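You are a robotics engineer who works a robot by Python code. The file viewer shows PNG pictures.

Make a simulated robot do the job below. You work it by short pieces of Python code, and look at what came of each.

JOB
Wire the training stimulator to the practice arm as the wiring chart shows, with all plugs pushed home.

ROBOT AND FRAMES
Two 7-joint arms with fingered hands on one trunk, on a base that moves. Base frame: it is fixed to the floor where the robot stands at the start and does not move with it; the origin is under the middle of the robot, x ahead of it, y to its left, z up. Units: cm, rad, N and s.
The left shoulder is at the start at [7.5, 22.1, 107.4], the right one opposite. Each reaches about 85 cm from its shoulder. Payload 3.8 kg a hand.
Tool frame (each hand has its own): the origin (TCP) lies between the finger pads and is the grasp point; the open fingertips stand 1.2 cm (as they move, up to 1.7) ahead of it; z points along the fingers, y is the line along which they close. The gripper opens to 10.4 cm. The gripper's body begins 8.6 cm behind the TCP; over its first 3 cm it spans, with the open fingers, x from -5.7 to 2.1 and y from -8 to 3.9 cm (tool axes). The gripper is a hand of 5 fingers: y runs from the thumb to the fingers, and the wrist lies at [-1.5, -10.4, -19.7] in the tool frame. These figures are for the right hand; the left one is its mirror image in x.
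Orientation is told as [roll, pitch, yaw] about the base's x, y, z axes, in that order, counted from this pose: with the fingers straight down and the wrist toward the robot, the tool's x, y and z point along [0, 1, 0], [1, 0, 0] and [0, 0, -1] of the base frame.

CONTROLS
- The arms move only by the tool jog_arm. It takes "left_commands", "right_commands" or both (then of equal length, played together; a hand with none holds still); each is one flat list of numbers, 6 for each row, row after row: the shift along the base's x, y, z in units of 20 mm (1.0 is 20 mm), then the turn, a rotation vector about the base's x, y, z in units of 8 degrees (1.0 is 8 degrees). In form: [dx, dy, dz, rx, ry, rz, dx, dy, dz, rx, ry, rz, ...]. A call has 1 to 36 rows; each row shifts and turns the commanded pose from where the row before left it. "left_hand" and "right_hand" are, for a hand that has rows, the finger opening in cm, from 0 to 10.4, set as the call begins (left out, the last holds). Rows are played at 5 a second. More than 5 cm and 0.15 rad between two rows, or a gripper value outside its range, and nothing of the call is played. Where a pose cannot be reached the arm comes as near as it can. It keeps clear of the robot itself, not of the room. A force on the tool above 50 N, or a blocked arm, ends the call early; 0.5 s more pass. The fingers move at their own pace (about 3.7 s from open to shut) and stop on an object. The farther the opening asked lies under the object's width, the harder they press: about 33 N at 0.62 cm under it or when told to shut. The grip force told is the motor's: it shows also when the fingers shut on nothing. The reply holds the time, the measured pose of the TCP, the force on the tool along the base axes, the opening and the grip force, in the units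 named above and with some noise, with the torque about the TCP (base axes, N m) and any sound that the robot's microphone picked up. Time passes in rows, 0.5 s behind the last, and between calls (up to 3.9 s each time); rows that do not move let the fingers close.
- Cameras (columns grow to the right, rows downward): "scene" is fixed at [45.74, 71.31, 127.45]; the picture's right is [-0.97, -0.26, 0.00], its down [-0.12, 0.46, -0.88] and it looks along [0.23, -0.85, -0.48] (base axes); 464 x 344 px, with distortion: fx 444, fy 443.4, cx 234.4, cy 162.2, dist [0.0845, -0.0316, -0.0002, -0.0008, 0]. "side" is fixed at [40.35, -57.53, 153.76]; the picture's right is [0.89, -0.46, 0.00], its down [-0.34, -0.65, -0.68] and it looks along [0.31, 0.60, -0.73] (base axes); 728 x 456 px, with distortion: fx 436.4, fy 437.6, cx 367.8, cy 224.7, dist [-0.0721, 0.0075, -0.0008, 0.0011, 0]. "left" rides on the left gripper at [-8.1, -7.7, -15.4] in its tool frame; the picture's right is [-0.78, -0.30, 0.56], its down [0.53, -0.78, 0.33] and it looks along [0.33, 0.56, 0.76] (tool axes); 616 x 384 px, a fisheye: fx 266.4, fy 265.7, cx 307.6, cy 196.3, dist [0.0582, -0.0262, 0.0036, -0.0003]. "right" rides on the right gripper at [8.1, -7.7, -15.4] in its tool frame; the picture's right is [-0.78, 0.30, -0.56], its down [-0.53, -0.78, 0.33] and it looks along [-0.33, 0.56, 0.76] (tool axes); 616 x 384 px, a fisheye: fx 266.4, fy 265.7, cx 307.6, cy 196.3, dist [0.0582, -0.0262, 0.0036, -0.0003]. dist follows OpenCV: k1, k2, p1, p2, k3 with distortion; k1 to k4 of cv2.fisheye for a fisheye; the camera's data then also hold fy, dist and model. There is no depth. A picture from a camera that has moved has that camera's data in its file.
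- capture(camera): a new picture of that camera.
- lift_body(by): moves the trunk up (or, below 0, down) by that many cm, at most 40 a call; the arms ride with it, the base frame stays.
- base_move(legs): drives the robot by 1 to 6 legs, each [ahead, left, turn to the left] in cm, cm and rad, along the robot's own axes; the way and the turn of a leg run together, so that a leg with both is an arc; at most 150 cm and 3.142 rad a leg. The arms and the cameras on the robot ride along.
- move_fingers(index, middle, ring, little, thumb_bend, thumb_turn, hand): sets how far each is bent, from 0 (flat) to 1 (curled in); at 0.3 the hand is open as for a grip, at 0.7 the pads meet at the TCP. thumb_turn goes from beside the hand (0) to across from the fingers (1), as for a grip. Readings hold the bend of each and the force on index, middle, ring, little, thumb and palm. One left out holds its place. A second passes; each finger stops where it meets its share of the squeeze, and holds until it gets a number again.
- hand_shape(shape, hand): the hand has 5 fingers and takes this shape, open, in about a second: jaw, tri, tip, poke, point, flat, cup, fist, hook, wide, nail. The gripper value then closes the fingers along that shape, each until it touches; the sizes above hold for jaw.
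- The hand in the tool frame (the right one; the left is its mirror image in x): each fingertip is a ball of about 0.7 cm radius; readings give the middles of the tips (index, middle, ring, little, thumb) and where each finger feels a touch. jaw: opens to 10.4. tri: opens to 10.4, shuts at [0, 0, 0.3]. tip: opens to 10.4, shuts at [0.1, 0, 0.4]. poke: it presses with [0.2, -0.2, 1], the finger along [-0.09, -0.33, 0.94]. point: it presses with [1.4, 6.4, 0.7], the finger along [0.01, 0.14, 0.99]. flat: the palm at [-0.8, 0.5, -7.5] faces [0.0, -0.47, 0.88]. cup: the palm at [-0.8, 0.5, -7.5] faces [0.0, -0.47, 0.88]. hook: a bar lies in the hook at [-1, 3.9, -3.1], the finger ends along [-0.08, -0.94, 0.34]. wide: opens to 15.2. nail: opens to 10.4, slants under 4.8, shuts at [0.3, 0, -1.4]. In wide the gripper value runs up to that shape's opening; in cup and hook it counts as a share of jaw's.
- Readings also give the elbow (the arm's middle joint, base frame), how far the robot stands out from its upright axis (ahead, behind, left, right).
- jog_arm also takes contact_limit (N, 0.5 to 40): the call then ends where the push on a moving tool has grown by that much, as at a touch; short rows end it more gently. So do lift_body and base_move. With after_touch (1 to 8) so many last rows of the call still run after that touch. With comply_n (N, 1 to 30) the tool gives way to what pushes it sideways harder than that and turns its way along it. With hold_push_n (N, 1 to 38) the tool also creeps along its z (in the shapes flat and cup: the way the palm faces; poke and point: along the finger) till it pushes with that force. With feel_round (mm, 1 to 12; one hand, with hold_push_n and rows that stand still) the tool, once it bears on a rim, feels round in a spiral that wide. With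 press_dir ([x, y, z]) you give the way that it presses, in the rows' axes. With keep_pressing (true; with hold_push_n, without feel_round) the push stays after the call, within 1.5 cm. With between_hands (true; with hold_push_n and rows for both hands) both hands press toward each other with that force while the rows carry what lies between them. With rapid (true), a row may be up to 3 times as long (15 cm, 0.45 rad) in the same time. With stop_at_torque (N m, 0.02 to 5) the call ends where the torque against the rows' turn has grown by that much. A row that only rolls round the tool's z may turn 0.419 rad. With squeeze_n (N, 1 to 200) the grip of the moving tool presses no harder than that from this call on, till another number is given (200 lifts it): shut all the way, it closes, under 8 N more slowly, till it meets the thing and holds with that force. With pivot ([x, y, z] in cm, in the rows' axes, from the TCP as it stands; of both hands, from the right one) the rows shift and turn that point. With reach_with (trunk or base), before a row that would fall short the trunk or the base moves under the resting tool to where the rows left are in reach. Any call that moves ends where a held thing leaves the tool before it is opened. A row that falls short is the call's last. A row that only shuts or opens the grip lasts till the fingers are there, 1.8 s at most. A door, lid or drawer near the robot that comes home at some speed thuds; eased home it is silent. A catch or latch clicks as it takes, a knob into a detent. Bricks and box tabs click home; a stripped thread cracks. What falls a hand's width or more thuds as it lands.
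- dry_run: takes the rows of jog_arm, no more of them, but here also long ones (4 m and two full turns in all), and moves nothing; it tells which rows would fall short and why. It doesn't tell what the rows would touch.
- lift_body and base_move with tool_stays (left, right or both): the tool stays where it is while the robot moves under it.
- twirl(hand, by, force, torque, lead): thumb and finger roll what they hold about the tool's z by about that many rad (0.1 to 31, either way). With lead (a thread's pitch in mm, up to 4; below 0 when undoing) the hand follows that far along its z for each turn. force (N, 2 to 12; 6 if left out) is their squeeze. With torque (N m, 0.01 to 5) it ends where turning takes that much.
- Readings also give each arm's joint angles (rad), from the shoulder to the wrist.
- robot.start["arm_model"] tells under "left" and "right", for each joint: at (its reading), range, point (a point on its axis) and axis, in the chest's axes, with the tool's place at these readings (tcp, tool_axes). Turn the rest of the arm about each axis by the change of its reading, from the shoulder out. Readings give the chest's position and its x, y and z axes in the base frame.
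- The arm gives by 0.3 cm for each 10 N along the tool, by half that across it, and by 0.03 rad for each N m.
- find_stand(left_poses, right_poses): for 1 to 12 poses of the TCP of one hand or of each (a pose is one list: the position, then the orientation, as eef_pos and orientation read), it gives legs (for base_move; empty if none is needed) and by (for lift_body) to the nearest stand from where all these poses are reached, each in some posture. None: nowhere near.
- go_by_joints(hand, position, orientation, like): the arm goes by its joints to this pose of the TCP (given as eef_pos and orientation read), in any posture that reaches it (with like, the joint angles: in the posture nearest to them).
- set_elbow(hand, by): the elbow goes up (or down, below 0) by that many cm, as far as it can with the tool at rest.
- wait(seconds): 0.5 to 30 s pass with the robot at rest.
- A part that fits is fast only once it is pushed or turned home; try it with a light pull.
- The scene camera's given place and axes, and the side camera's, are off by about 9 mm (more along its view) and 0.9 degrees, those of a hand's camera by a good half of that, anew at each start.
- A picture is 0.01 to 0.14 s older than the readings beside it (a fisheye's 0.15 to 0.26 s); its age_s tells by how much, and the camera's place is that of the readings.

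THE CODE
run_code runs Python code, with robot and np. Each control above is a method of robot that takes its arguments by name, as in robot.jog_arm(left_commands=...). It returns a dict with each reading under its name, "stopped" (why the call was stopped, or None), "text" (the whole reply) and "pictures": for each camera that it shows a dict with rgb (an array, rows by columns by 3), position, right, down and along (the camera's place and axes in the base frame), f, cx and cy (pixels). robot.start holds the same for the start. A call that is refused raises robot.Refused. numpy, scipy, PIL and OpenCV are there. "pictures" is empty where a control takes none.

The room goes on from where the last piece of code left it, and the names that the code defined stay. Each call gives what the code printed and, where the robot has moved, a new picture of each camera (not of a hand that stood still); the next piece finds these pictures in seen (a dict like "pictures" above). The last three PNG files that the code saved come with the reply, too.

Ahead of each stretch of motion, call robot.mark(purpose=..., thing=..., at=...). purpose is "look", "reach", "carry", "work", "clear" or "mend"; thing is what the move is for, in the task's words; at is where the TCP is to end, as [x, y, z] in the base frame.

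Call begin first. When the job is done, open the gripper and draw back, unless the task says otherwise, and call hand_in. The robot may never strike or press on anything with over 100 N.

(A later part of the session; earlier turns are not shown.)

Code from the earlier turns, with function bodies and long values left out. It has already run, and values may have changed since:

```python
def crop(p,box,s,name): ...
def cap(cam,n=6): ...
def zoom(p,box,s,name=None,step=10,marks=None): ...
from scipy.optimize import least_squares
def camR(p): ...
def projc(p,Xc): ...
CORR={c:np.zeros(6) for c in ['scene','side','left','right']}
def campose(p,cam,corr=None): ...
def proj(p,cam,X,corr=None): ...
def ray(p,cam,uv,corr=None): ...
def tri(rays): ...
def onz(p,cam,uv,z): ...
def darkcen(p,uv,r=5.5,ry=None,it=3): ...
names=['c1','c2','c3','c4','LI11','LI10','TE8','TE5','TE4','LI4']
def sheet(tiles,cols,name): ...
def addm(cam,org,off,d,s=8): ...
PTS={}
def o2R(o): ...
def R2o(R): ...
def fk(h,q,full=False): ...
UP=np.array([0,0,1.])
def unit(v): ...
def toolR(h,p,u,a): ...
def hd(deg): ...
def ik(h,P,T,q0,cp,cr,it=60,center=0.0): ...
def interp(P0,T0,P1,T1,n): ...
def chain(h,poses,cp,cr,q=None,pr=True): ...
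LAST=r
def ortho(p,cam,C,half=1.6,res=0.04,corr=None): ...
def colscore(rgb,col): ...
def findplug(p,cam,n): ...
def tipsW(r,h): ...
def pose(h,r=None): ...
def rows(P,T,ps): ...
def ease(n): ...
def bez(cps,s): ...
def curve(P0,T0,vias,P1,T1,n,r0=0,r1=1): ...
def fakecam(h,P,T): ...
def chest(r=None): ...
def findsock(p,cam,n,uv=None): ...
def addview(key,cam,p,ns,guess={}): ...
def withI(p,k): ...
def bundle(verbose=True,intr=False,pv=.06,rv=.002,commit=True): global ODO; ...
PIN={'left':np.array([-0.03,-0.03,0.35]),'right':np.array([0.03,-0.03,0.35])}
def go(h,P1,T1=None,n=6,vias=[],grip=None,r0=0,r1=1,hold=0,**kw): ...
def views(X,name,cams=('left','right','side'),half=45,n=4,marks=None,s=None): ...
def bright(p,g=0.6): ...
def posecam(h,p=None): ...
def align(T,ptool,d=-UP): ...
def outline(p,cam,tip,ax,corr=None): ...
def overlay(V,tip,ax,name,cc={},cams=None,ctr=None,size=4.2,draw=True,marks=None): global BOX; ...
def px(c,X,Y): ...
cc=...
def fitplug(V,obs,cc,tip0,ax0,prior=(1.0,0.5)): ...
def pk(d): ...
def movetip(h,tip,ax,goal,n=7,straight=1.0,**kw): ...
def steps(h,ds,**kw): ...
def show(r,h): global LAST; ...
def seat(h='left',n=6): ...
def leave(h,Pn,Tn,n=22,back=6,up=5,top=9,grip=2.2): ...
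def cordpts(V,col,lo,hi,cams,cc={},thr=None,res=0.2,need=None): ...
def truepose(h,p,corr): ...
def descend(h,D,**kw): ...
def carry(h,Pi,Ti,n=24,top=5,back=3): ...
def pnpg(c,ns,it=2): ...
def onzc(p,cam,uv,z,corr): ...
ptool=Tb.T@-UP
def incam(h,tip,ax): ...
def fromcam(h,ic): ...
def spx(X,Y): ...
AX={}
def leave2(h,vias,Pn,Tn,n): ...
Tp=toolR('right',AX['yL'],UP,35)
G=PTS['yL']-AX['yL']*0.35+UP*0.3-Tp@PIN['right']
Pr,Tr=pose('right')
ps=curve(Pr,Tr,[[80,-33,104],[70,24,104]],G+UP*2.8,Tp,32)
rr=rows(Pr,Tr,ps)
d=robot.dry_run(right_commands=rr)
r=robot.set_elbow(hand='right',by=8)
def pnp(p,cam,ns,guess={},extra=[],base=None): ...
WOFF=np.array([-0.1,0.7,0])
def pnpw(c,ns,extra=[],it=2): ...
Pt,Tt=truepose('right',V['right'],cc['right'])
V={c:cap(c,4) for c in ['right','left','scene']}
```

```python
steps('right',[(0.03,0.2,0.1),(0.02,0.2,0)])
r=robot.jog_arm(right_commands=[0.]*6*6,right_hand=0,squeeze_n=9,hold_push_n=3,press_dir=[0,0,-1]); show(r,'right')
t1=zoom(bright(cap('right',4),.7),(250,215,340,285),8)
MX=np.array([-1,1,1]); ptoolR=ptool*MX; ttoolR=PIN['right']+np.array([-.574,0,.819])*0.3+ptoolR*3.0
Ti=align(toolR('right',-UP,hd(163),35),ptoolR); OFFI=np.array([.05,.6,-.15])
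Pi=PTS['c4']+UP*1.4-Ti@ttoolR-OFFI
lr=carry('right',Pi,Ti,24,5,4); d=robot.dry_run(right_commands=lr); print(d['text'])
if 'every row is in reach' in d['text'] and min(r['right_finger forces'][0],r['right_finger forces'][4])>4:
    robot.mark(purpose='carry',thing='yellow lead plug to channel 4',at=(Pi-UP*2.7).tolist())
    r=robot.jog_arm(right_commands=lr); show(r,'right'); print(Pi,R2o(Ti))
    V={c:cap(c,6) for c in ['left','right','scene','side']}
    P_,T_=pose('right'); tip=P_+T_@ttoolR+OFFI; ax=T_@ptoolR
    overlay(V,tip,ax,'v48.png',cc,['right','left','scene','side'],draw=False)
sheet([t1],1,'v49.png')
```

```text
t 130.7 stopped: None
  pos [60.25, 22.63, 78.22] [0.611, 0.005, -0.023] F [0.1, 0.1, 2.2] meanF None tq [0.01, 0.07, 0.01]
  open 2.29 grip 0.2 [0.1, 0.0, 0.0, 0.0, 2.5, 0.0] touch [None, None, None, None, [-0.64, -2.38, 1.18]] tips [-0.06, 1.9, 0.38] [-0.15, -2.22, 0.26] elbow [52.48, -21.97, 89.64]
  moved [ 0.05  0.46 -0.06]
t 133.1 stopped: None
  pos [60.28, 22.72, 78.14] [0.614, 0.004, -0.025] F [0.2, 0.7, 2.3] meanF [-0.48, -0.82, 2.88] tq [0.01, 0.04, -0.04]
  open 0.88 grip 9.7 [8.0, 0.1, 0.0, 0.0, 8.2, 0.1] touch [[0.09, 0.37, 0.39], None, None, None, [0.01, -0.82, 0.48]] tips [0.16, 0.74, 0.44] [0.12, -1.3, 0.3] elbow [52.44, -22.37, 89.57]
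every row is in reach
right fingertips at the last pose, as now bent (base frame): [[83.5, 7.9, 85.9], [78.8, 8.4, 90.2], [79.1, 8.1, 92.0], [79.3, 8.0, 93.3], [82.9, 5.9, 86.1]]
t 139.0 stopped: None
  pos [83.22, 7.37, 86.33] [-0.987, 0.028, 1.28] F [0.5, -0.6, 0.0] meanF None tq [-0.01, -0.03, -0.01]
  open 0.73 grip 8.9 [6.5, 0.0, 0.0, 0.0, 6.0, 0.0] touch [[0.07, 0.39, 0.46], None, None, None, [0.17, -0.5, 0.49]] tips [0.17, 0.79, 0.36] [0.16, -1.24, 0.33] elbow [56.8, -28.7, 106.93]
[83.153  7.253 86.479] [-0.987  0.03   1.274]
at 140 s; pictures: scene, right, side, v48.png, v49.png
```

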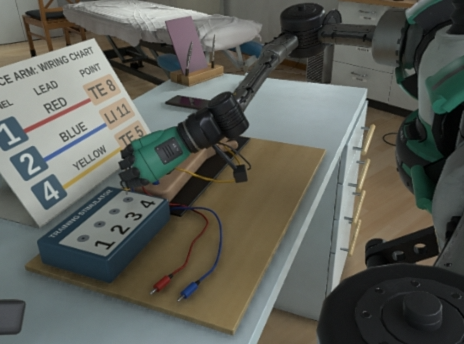

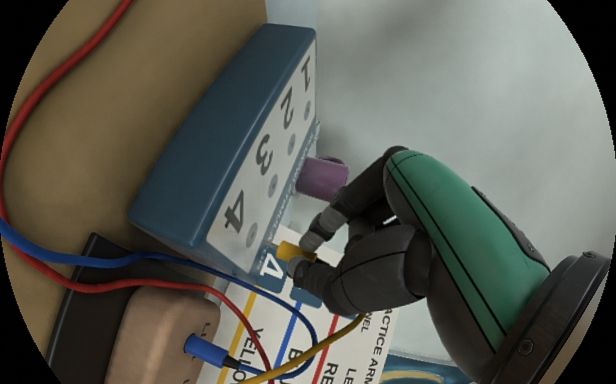

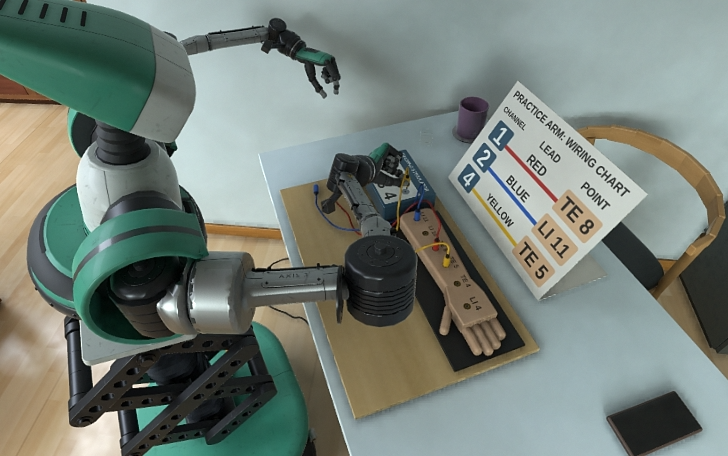

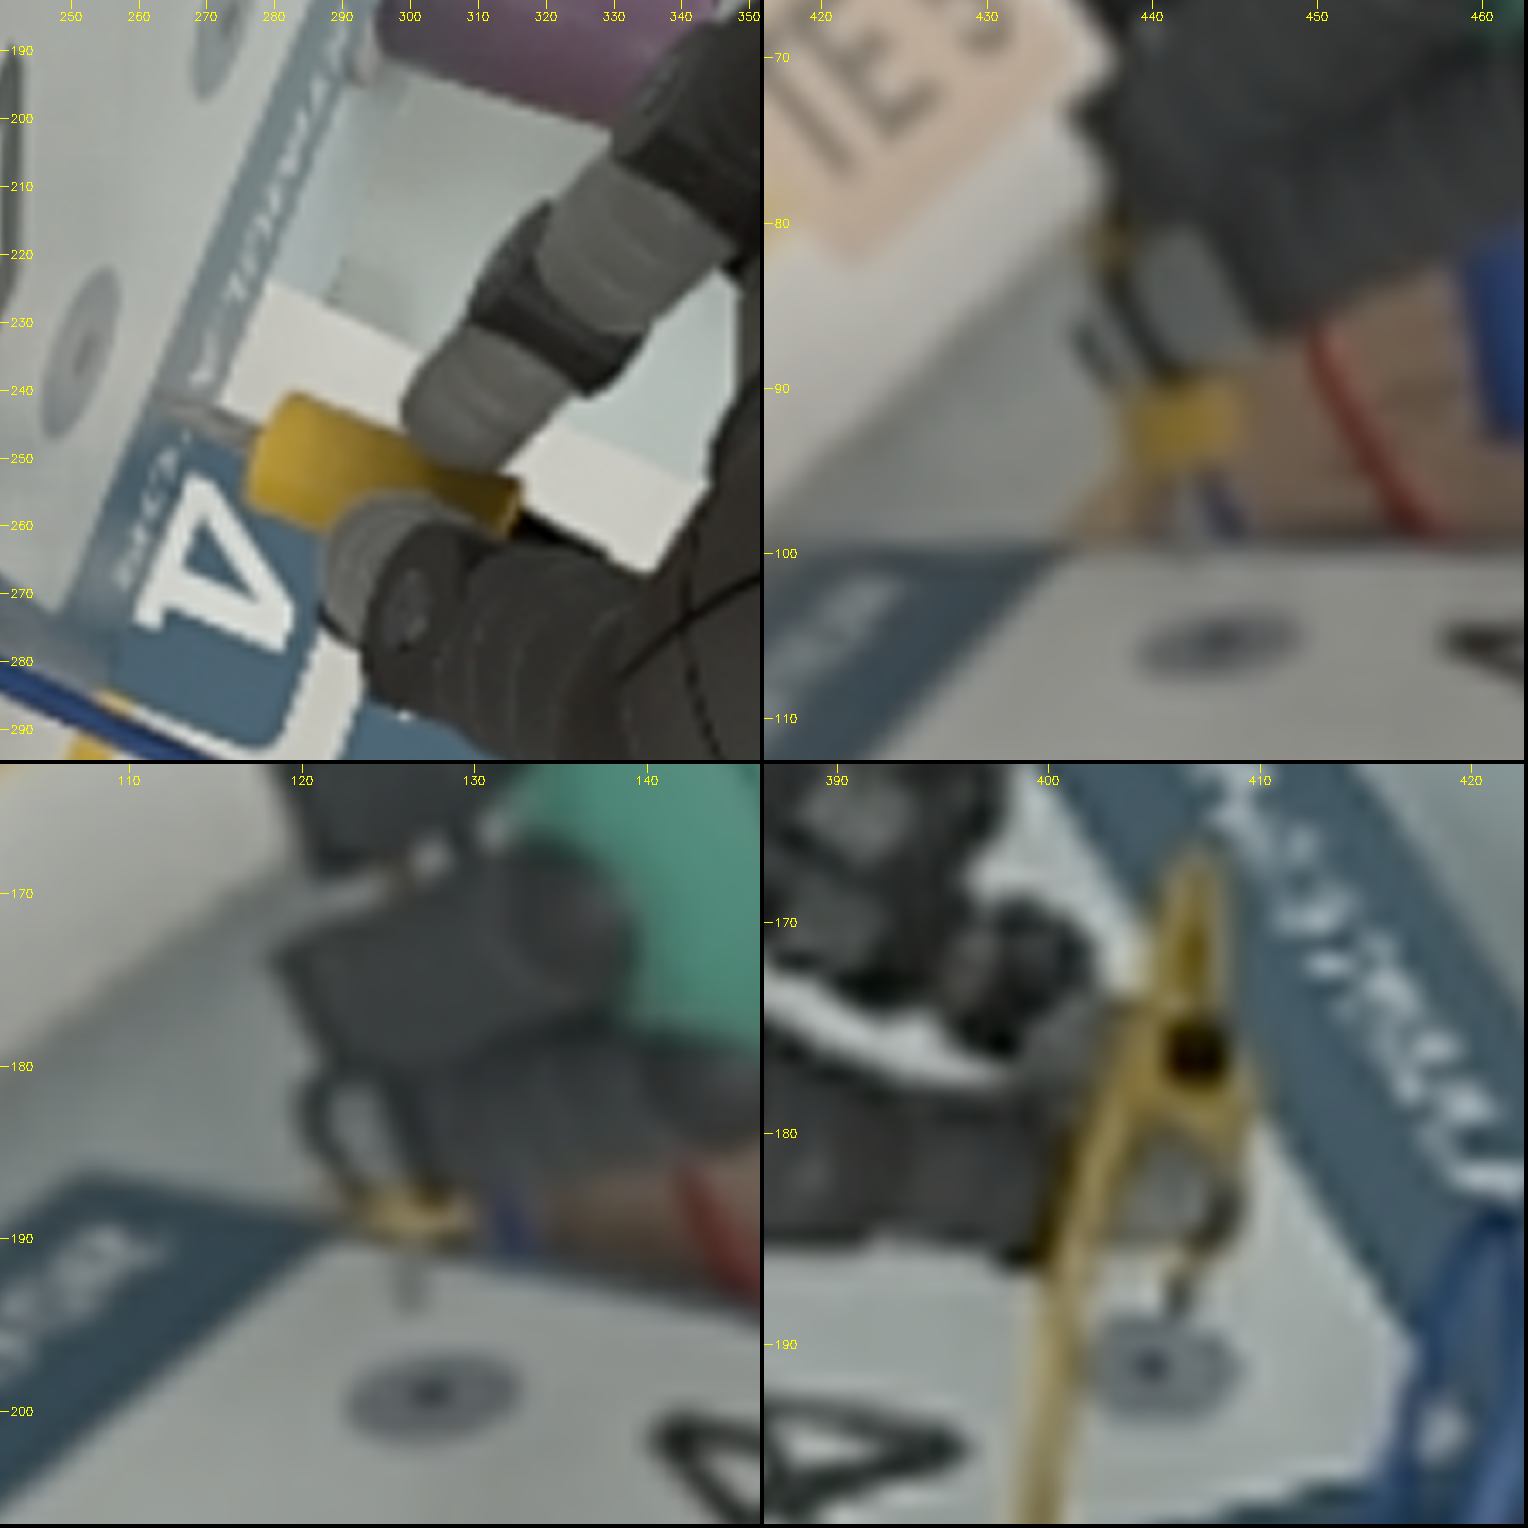

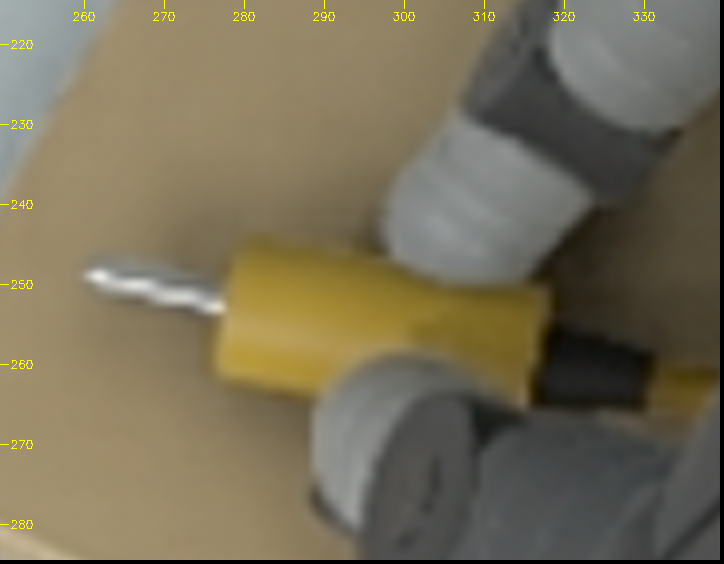

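```python
CS=['c1','c2','c3','c4']
def pnpo(c,ns,n0,uv0):
    base=CORR[c]+np.concatenate([camR(V[c]).T@WOFF,np.zeros(3)])
    off=uv0-proj(V[c],c,PTS[n0],base)[0]
    cc[c]=pnp(V[c],c,ns,{n:proj(V[c],c,PTS[n],base)[0]+off for n in ns}); pnpg(c,ns,1)
pnpo('right',CS,'c4',px('right',80,353)); pnpw('left',CS,it=1)
W0=WOFF; WOFF=np.zeros(3); cc['scene']=pnp(V['scene'],'scene',CS); cc['side']=CORR['side']; WOFF=W0
ob=pk(dict(right=[(152,402,'tip'),(210,424,'axis'),(268,447,'front'),(305,395,'edge'),(390,430,'edge'),(515,478,'edge'),(260,508,'edge'),(315,532,'edge'),(520,505,'edge')],
  left=[(1188,525,'axis'),(1178,460,'front'),(1122,430,'edge'),(1238,420,'edge'),(1088,245,'edge')],
  scene=[(412,1313,'tip'),(408,1270,'axis')],side=[(1178,1315,'tip'),(1195,1055,'axis')]))
tip,ax=fitplug(V,ob,cc,tip,ax); print(tip-PTS['c4'],ax)
overlay(V,tip,ax,'v50.png',cc,['right','left','scene','side'],marks=[PTS['c4']])
IC=incam('right',tip,ax)
if np.linalg.norm((tip-PTS['c4'])[:2])<.8 and ax[2]<-.98:
    tip,ax=movetip('right',tip,ax,PTS['c4']+UP*0.35,4,hold=1)
    V={c:cap(c,6) for c in ['left','right','scene','side']}
    pnpg('right',CS,2); pnpg('left',CS[:3],1)
    tip,ax=fromcam('right',IC); print(tip-PTS['c4'],ax)
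    overlay(V,tip,ax,'v51.png',cc,['right','left','scene','side'],marks=[PTS['c4']])
```

```text
right shift world [-0.067  0.458 -0.27 ] [ 0.105  0.136 -0.023] post [[0.1, -0.0], [0.0, -0.1], [-0.1, 0.2], [0.0, -0.1]]
right shift world [-0.067  0.458 -0.27 ] [ 0.105  0.136 -0.023] post [[0.1, -0.0], [0.0, -0.1], [-0.1, 0.2], [0.0, -0.1]]
left shift world [-0.167  0.706 -0.115] [ 0.172  0.11  -0.024] post [[-0.0, 0.0], [0.1, -0.0], [0.0, 0.0], [-0.0, 0.0]]
scene shift world [-0.01   0.006 -0.01 ] [-0.03   0.036  0.038] post [[0.0, 0.0], [-0.0, 0.0], [0.0, -0.0], [-0.0, 0.0]]
fit res [ 1.4  0.2  0.2 -0.4 -0.2 -1.3 -0.4 -0.1 -0.7 -1.3 -0.9  0.1 -0.  -0.9  0.2 -1.3 -0.4  0.7  0.2 -1.   0.3 -0.   0. ] sd [0.049 0.023 0.025 0.012 0.024]
[ 0.183 -0.196  0.937] [ 0.065  0.058 -0.996]
t 140.8 stopped: None
  pos [83.29, 7.7, 85.79] [-0.942, 0.106, 1.285] F [-0.2, 0.9, 0.0] meanF None tq [0.01, 0.01, 0.02]
  open 0.82 grip 8.5 [7.1, 0.0, 0.0, 0.0, 7.2, 0.0] touch [[-0.02, 0.23, 0.48], None, None, None, [0.05, -0.71, 0.37]] tips [0.13, 0.7, 0.33] [0.13, -1.14, 0.32] elbow [57.57, -27.28, 108.03]
  err [ 0.013 -0.082  0.01 ] [-0.2    0.018  0.12 ] pinch [83.529  7.573 85.564]
right shift world [ 0.103  0.508 -0.378] [ 0.554  0.102 -0.072] post [[0.1, -0.0], [0.0, -0.1], [-0.2, 0.4], [0.1, -0.3]]
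right shift world [ 0.103  0.508 -0.378] [ 0.554  0.102 -0.072] post [[0.1, -0.0], [0.0, -0.1], [-0.2, 0.4], [0.1, -0.3]]
left shift world [-0.159  0.731 -0.106] [ 0.171  0.1   -0.064] post [[-0.0, 0.0], [0.0, -0.0], [-0.0, 0.0]]
[0.144 0.027 0.316] [ 0.     0.003 -1.   ]
at 141 s; pictures: scene, right, side, v50.png, v51.png
```

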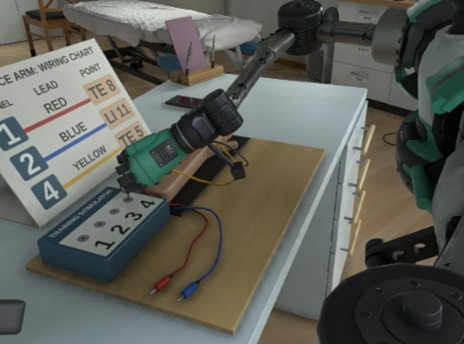

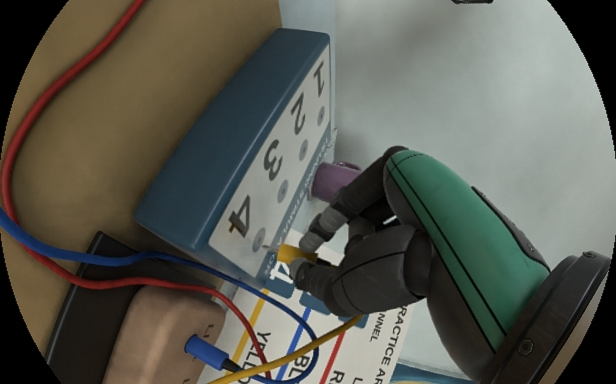

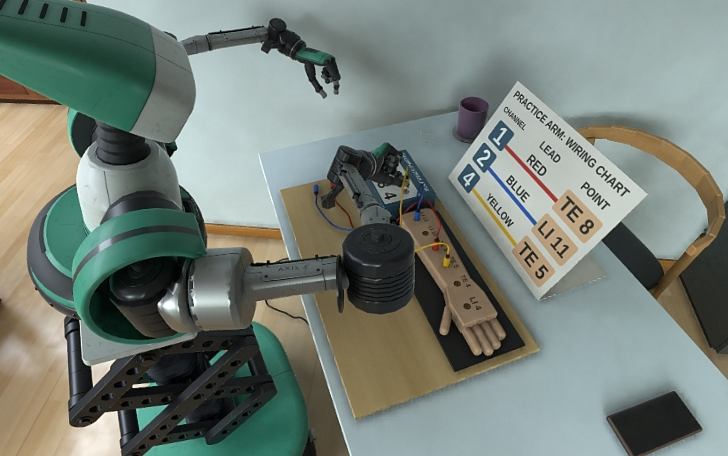

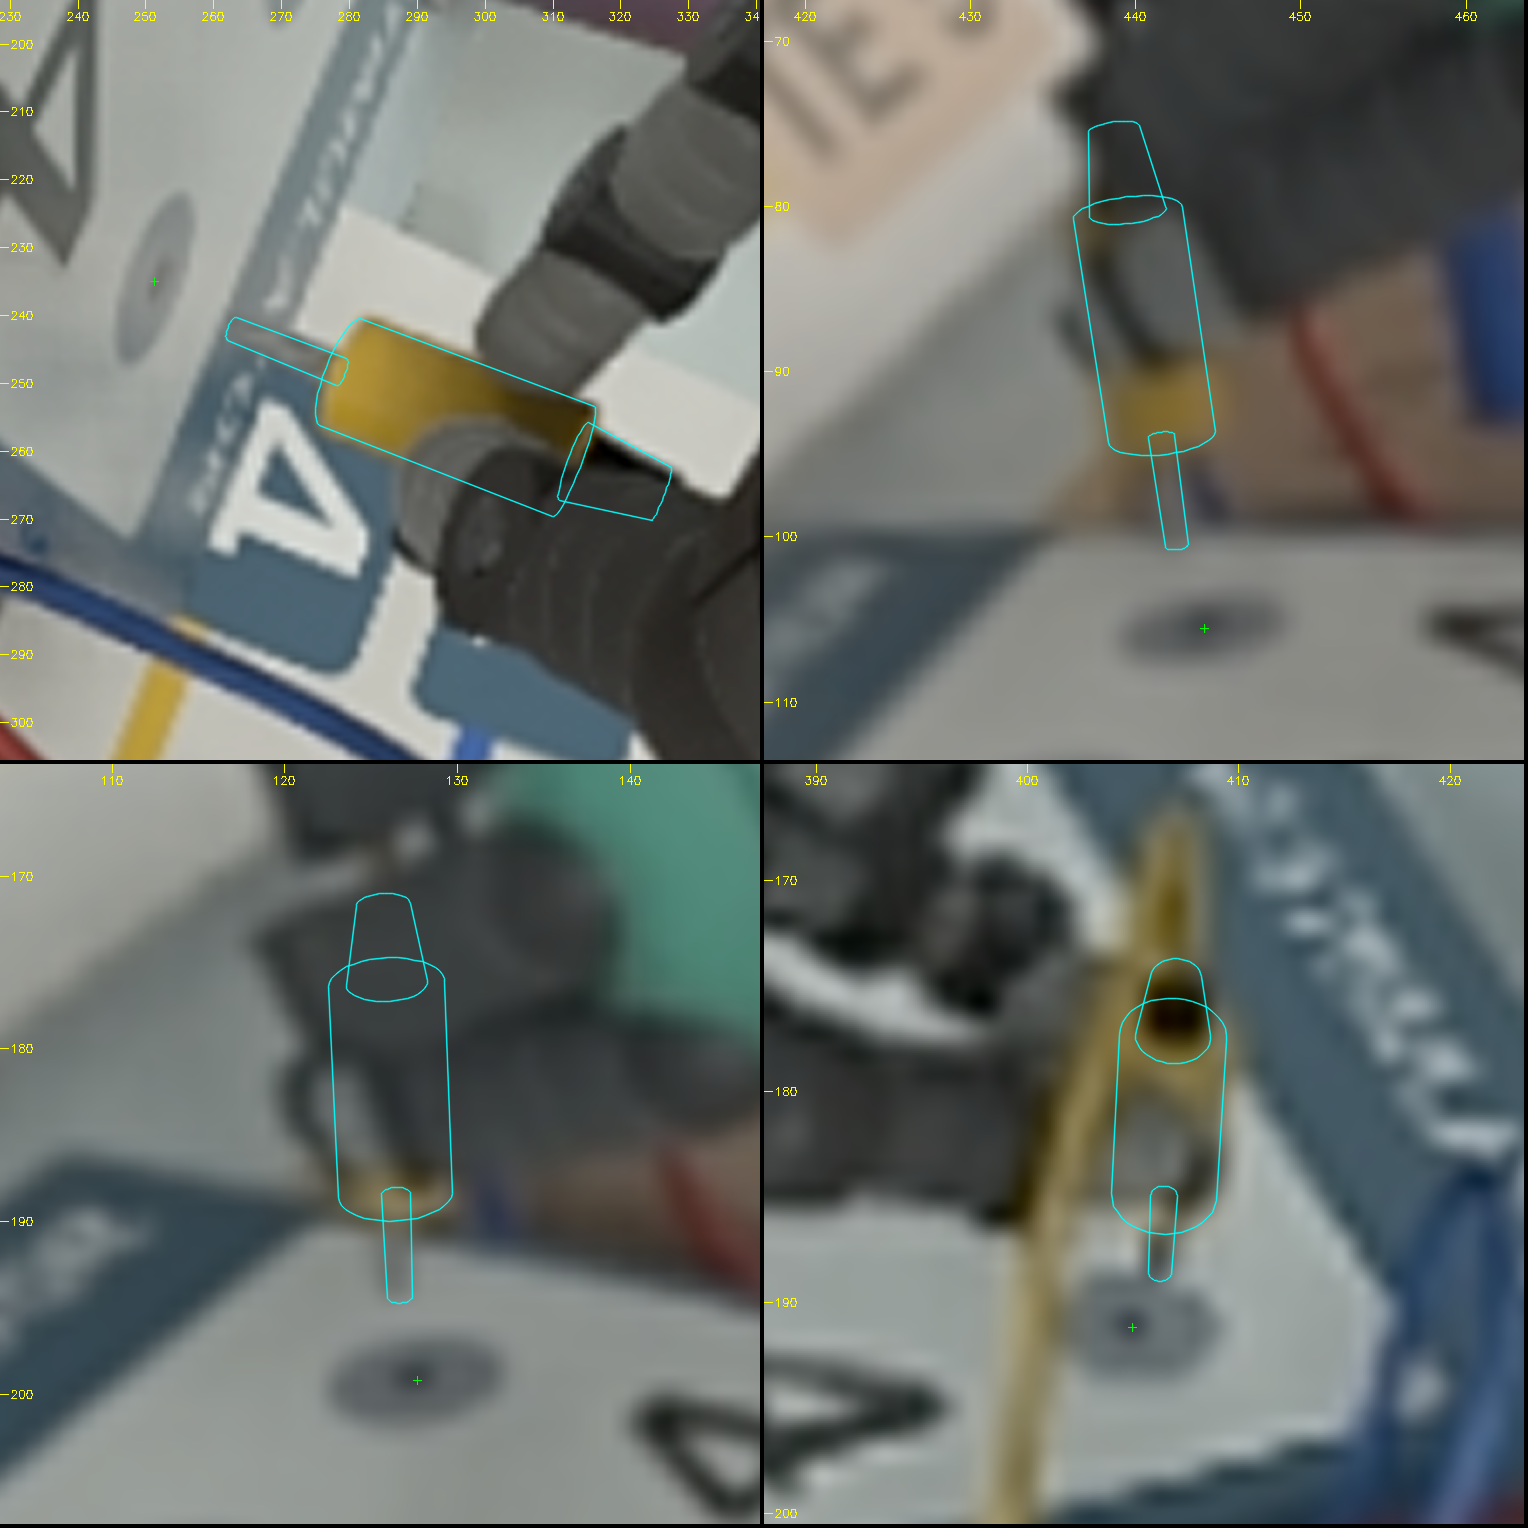

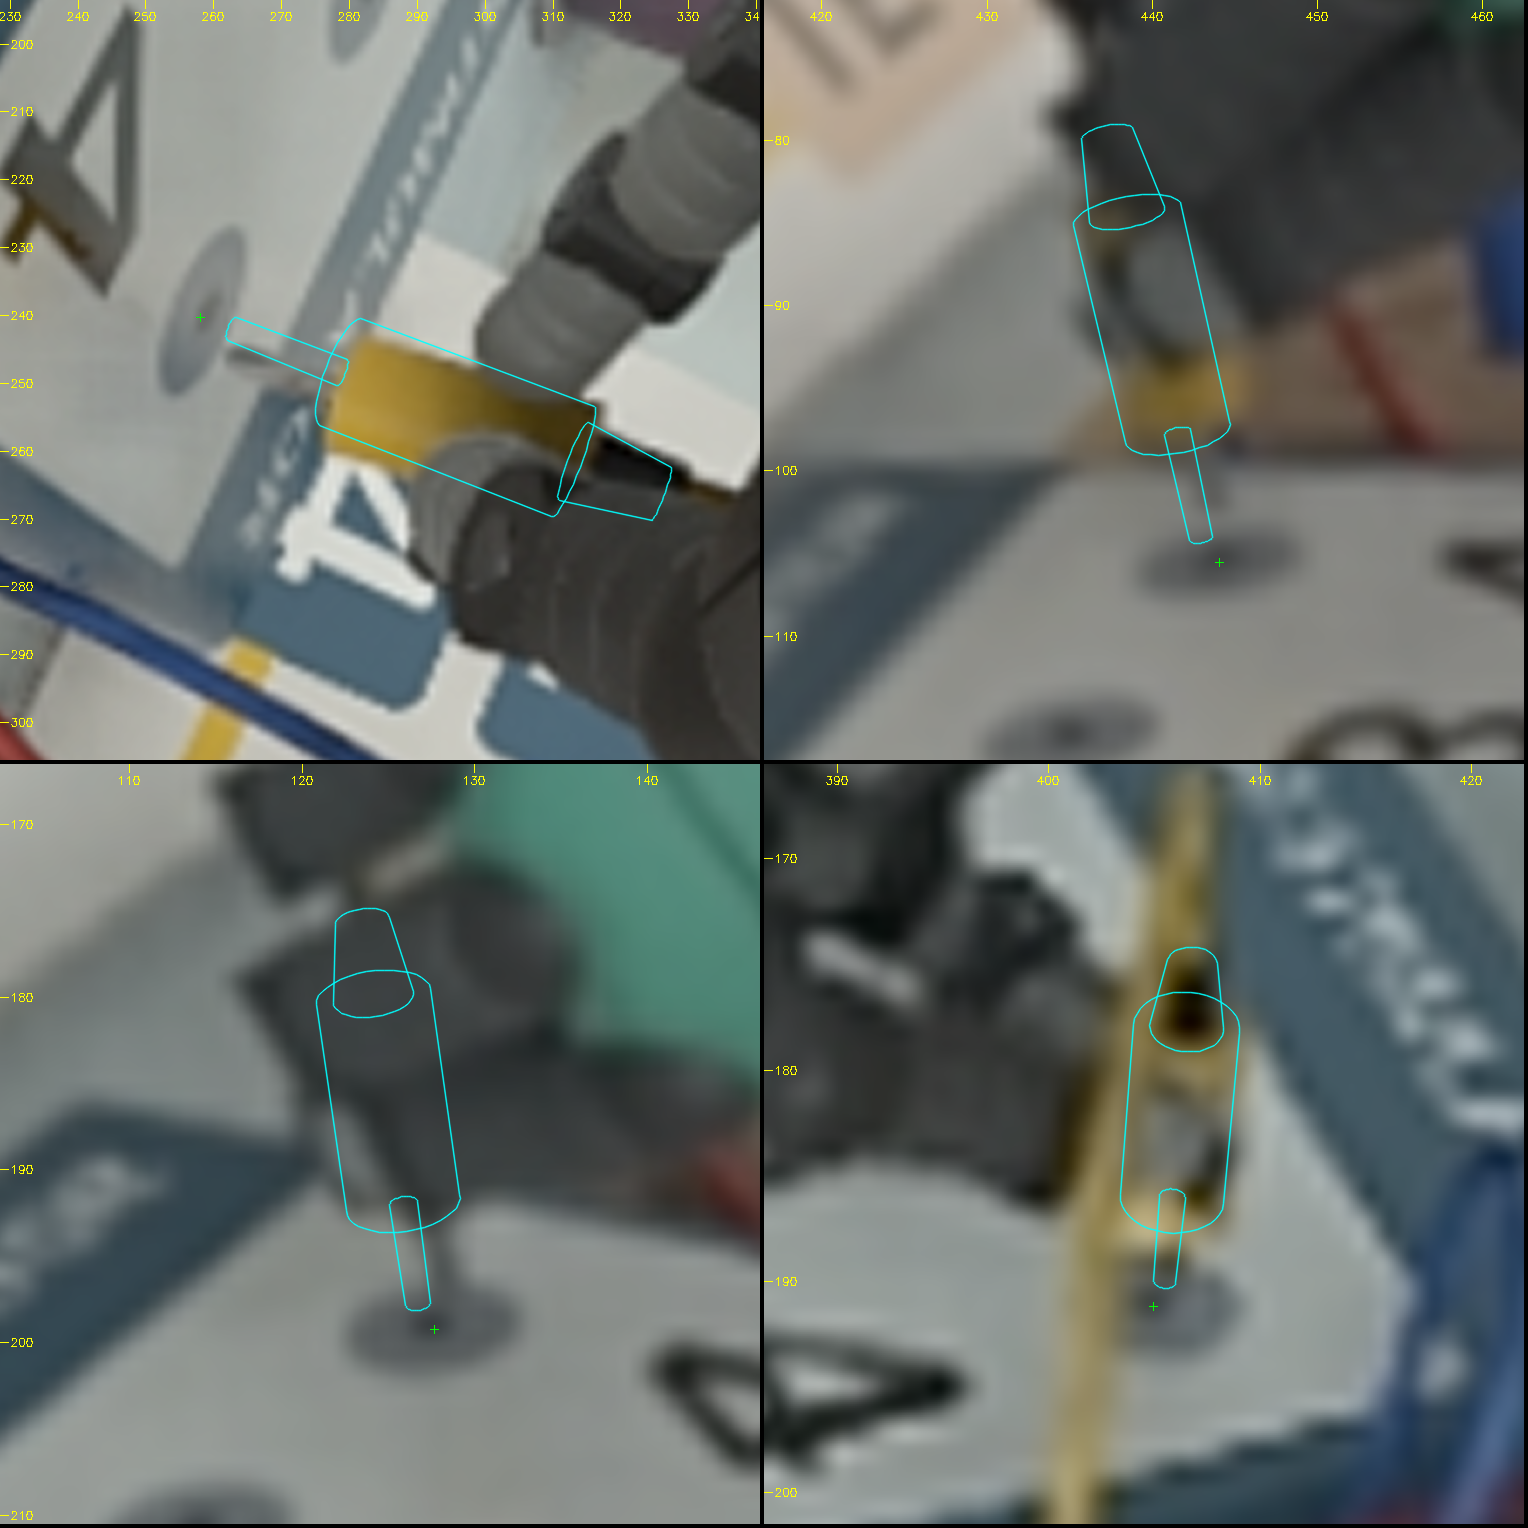

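```python
ob=pk(dict(right=[(227,354,'tip'),(290,378,'axis'),(350,397,'front'),(368,340,'edge'),(460,368,'edge'),(598,403,'edge'),(335,461,'edge'),(400,477,'edge'),(597,440,'edge')],
  left=[(1212,490,'axis'),(1195,425,'front'),(1245,385,'edge')],
  scene=[(436,1270,'axis'),(443,1305,'tip')],side=[(1188,1015,'axis'),(1180,1270,'axis')]))
tip,ax=fitplug(V,ob,cc,tip,ax); print(tip-PTS['c4'],ax)
overlay(V,tip,ax,'v52.png',cc,['right','left','scene','side'],marks=[PTS['c4']])
```

```text
fit res [ 0.1  1.4  0.2 -2.2 -0.8 -0.5 -0.  -1.4 -2.4 -1.4  0.   0.2 -0.7 -1.6 -1.  -0.5 -0.2 -3.7  0.4  1.2] sd [0.05  0.029 0.028 0.016 0.035]
[ 0.004 -0.3    0.458] [-0.025 -0.079 -0.997]
at 141 s; pictures: v52.png
```

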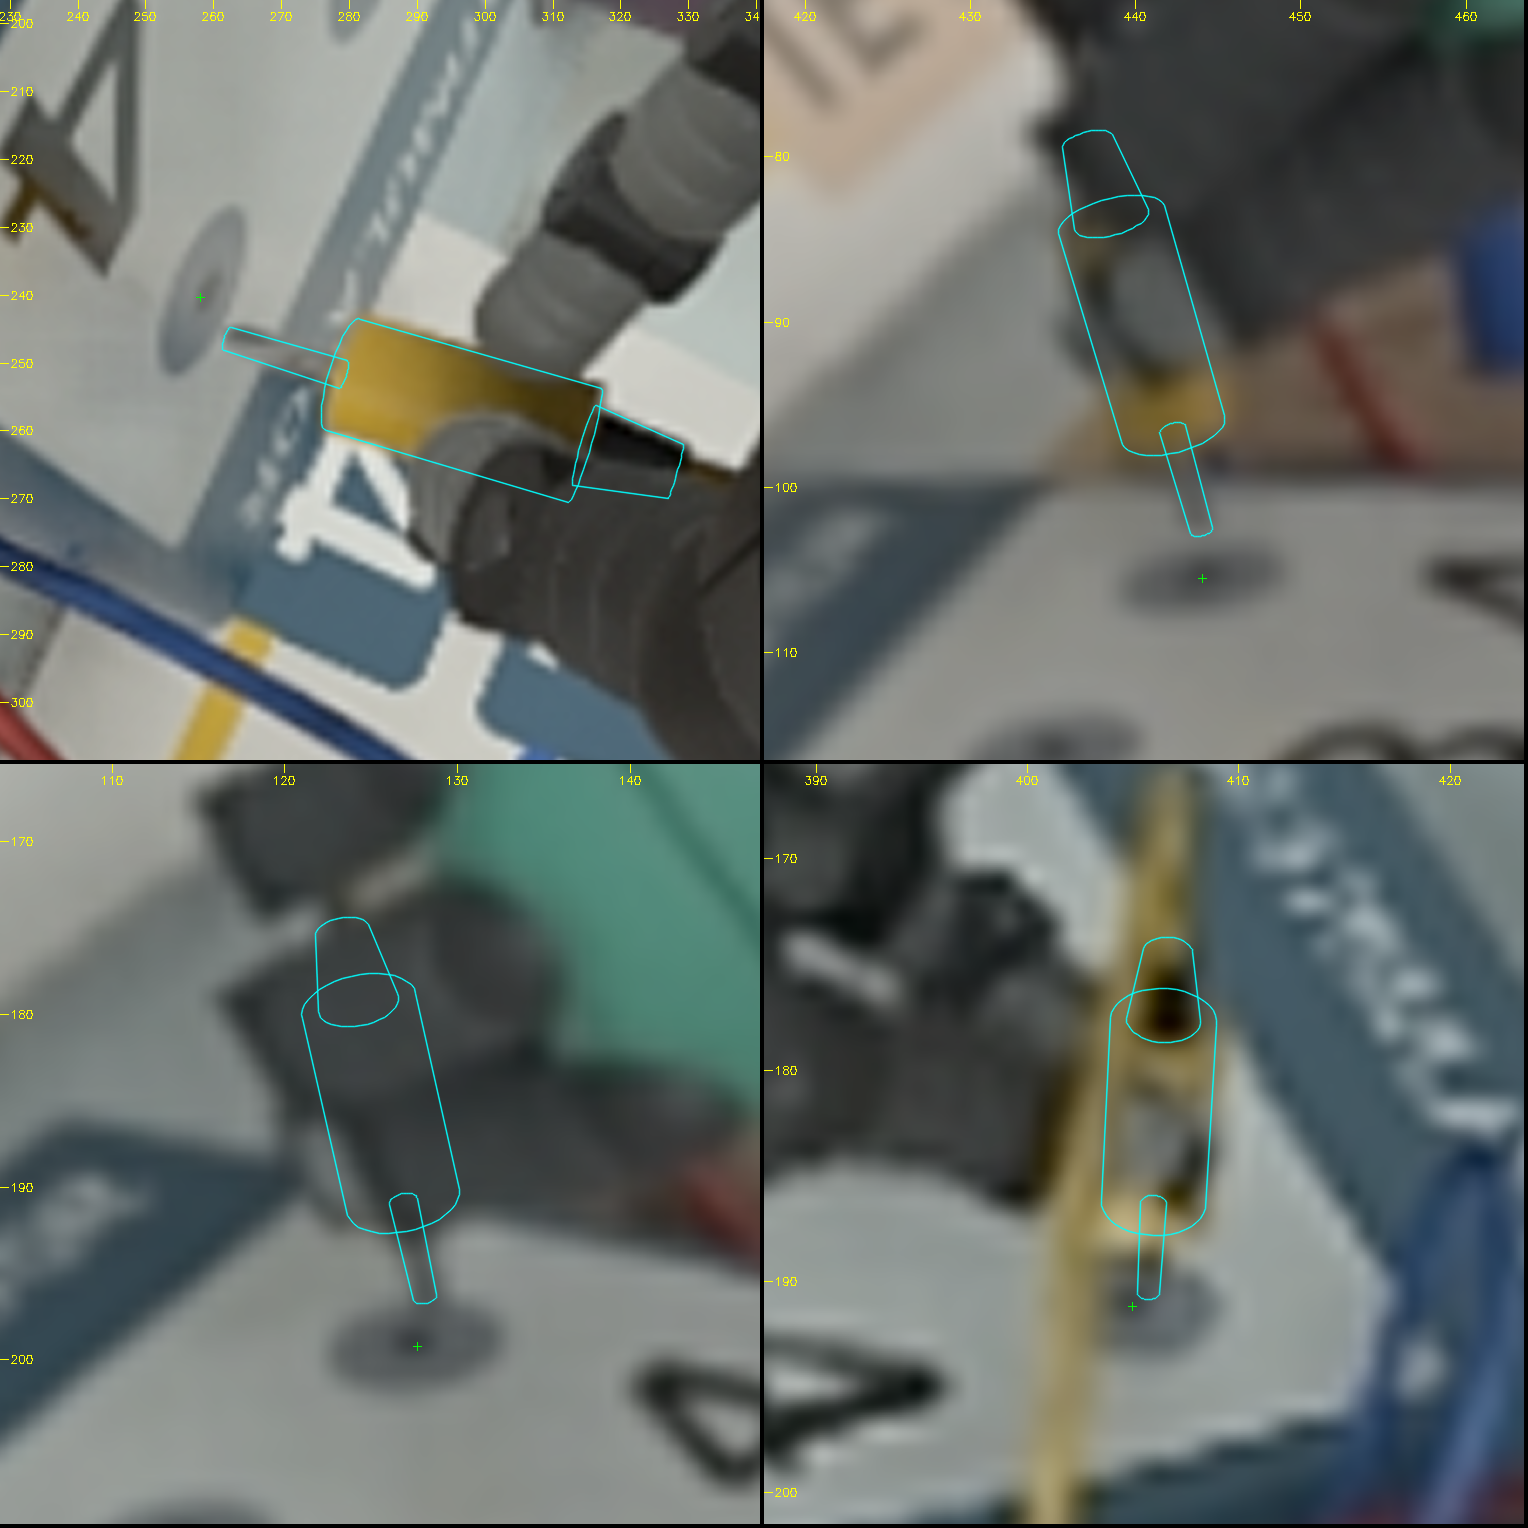

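```python
robot.mark(purpose='work',thing='yellow lead plug into channel 4',at=(pose('right')[0]-UP*1.8).tolist())
d=steps('right',[(0,0.18,-0.03),(0,0.11,-0.1),(0,0,-0.17),(0,0,-0.18),(0,0,-0.18),(-0.01,-0.04,-0.17),(-0.03,-0.12,-0.15),(-0.03,-0.12,-0.12),(0,0,-0.1)]+[(0,0,0)]*2,contact_limit=7)
V={c:cap(c,6) for c in ['left','right','scene','side']}
pnpg('right',CS[:3],2); pnpg('left',CS[:3],1)
Pt,Tt=truepose('right',V['right'],cc['right']); print('pinch-socket',Pt+Tt@PIN['right']-PTS['c4'])
overlay(V,PTS['c4']-UP*.7,-UP,'v53.png',cc,['right','left','scene','side'],marks=[PTS['c4']])
```

```text
t 143.2 stopped: None
  pos [83.03, 7.74, 84.68] [-0.942, 0.104, 1.285] F [-0.4, 1.8, 2.7] meanF [-0.3, 1.65, 3.18] tq [0.03, -0.01, 0.05]
  open 0.78 grip 9.1 [8.3, 0.0, 0.0, 0.0, 6.9, 0.0] touch [[0.11, 0.31, 0.54], None, None, None, [-0.06, -0.66, 0.45]] tips [0.13, 0.7, 0.33] [0.13, -1.14, 0.32] elbow [57.44, -26.59, 107.67]
  moved [-0.26  0.04 -1.11]
right shift world [-0.139  0.6   -0.206] [ 0.037  0.123 -0.234] post [[-0.0, 0.2], [0.0, -0.3], [-0.1, 0.1]]
right shift world [-0.139  0.601 -0.206] [ 0.037  0.123 -0.234] post [[-0.0, 0.2], [0.0, -0.3], [-0.1, 0.1]]
left shift world [-0.166  0.709 -0.109] [ 0.166  0.106 -0.053] post [[0.0, 0.0], [0.0, -0.0], [-0.0, 0.0]]
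pinch-socket [-0.654  0.358  2.439]
at 143 s; pictures: scene, right, side, v53.png
```

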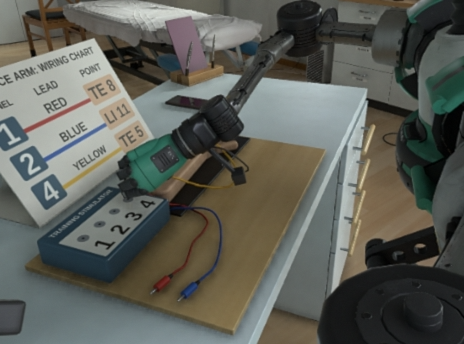

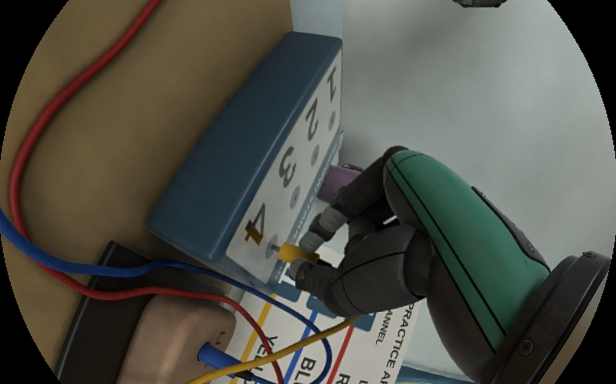

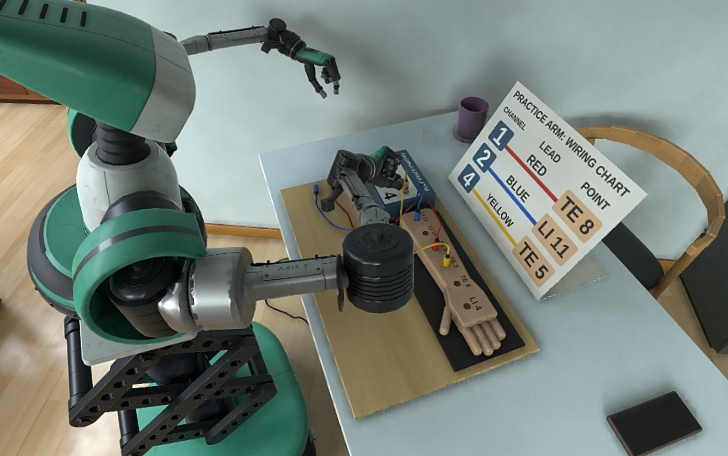

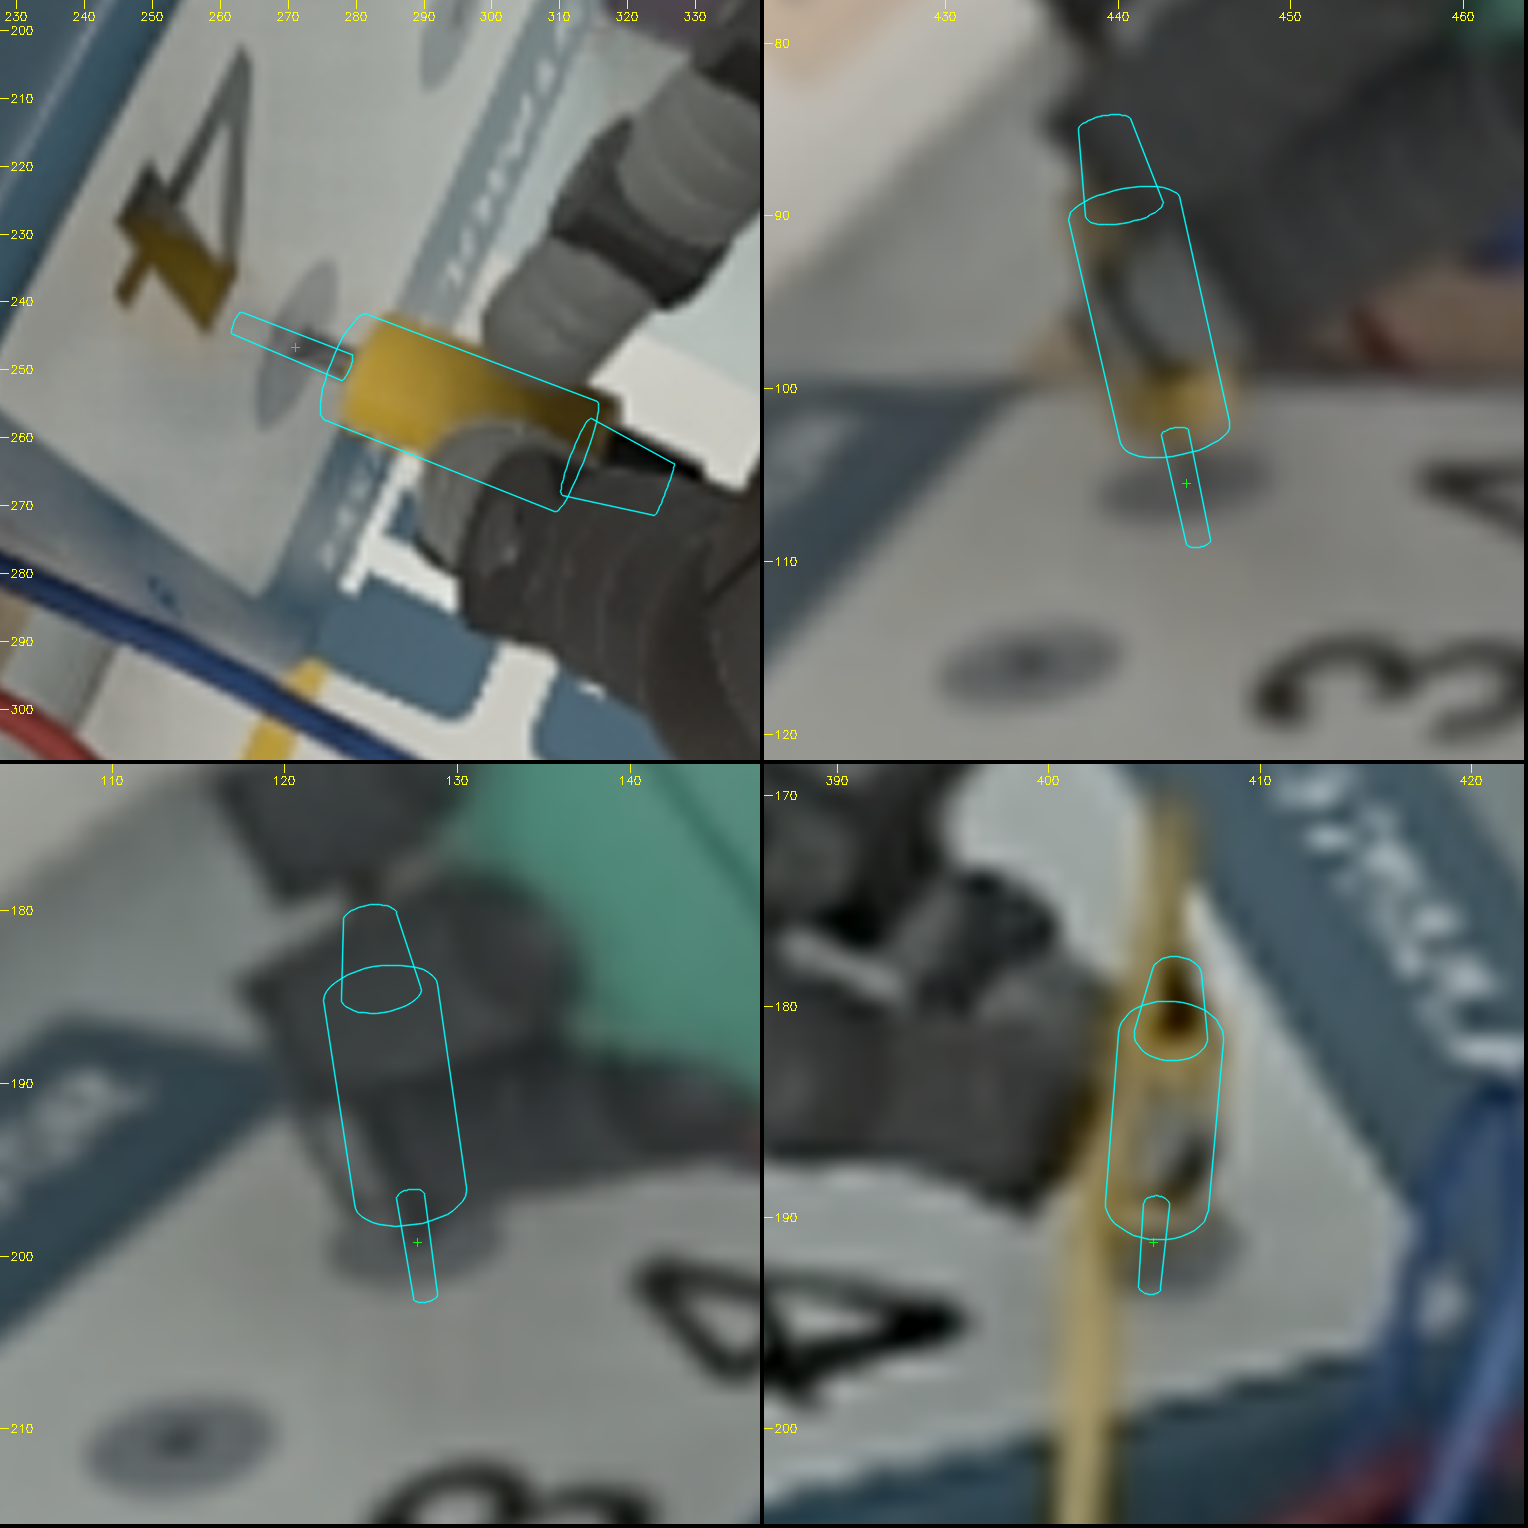

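```python
def seat(h='left',n=6):
    return zoom(bright(cap(h,n),.7),(280,212,355,277) if h=='left' else (256,220,331,285),10)
d=steps('right',[(-0.015,-0.05,-0.2)]*4+[(-0.015,-0.025,-0.2)]*4+[(0,0,0)]*2,contact_limit=20,squeeze_n=20)
HIST=[seat('right')]; sheet(HIST,2,'v54.png')
```

```text
t 145.4 stopped: None
  pos [82.81, 7.47, 83.21] [-0.945, 0.105, 1.281] F [-2.9, 1.0, 3.0] meanF [-2.65, 2.35, 2.45] tq [0.0, -0.07, 0.0]
  open 0.57 grip 5.2 [0.1, 0.0, 0.0, 0.1, 4.1, 0.0] touch [None, None, None, None, [-0.17, -0.04, 0.41]] tips [0.22, 0.58, 0.28] [-0.02, -0.59, 0.23] elbow [57.29, -27.2, 106.62]
  moved [-0.22 -0.27 -1.47]
at 145 s; pictures: scene, right, side, v54.png
```

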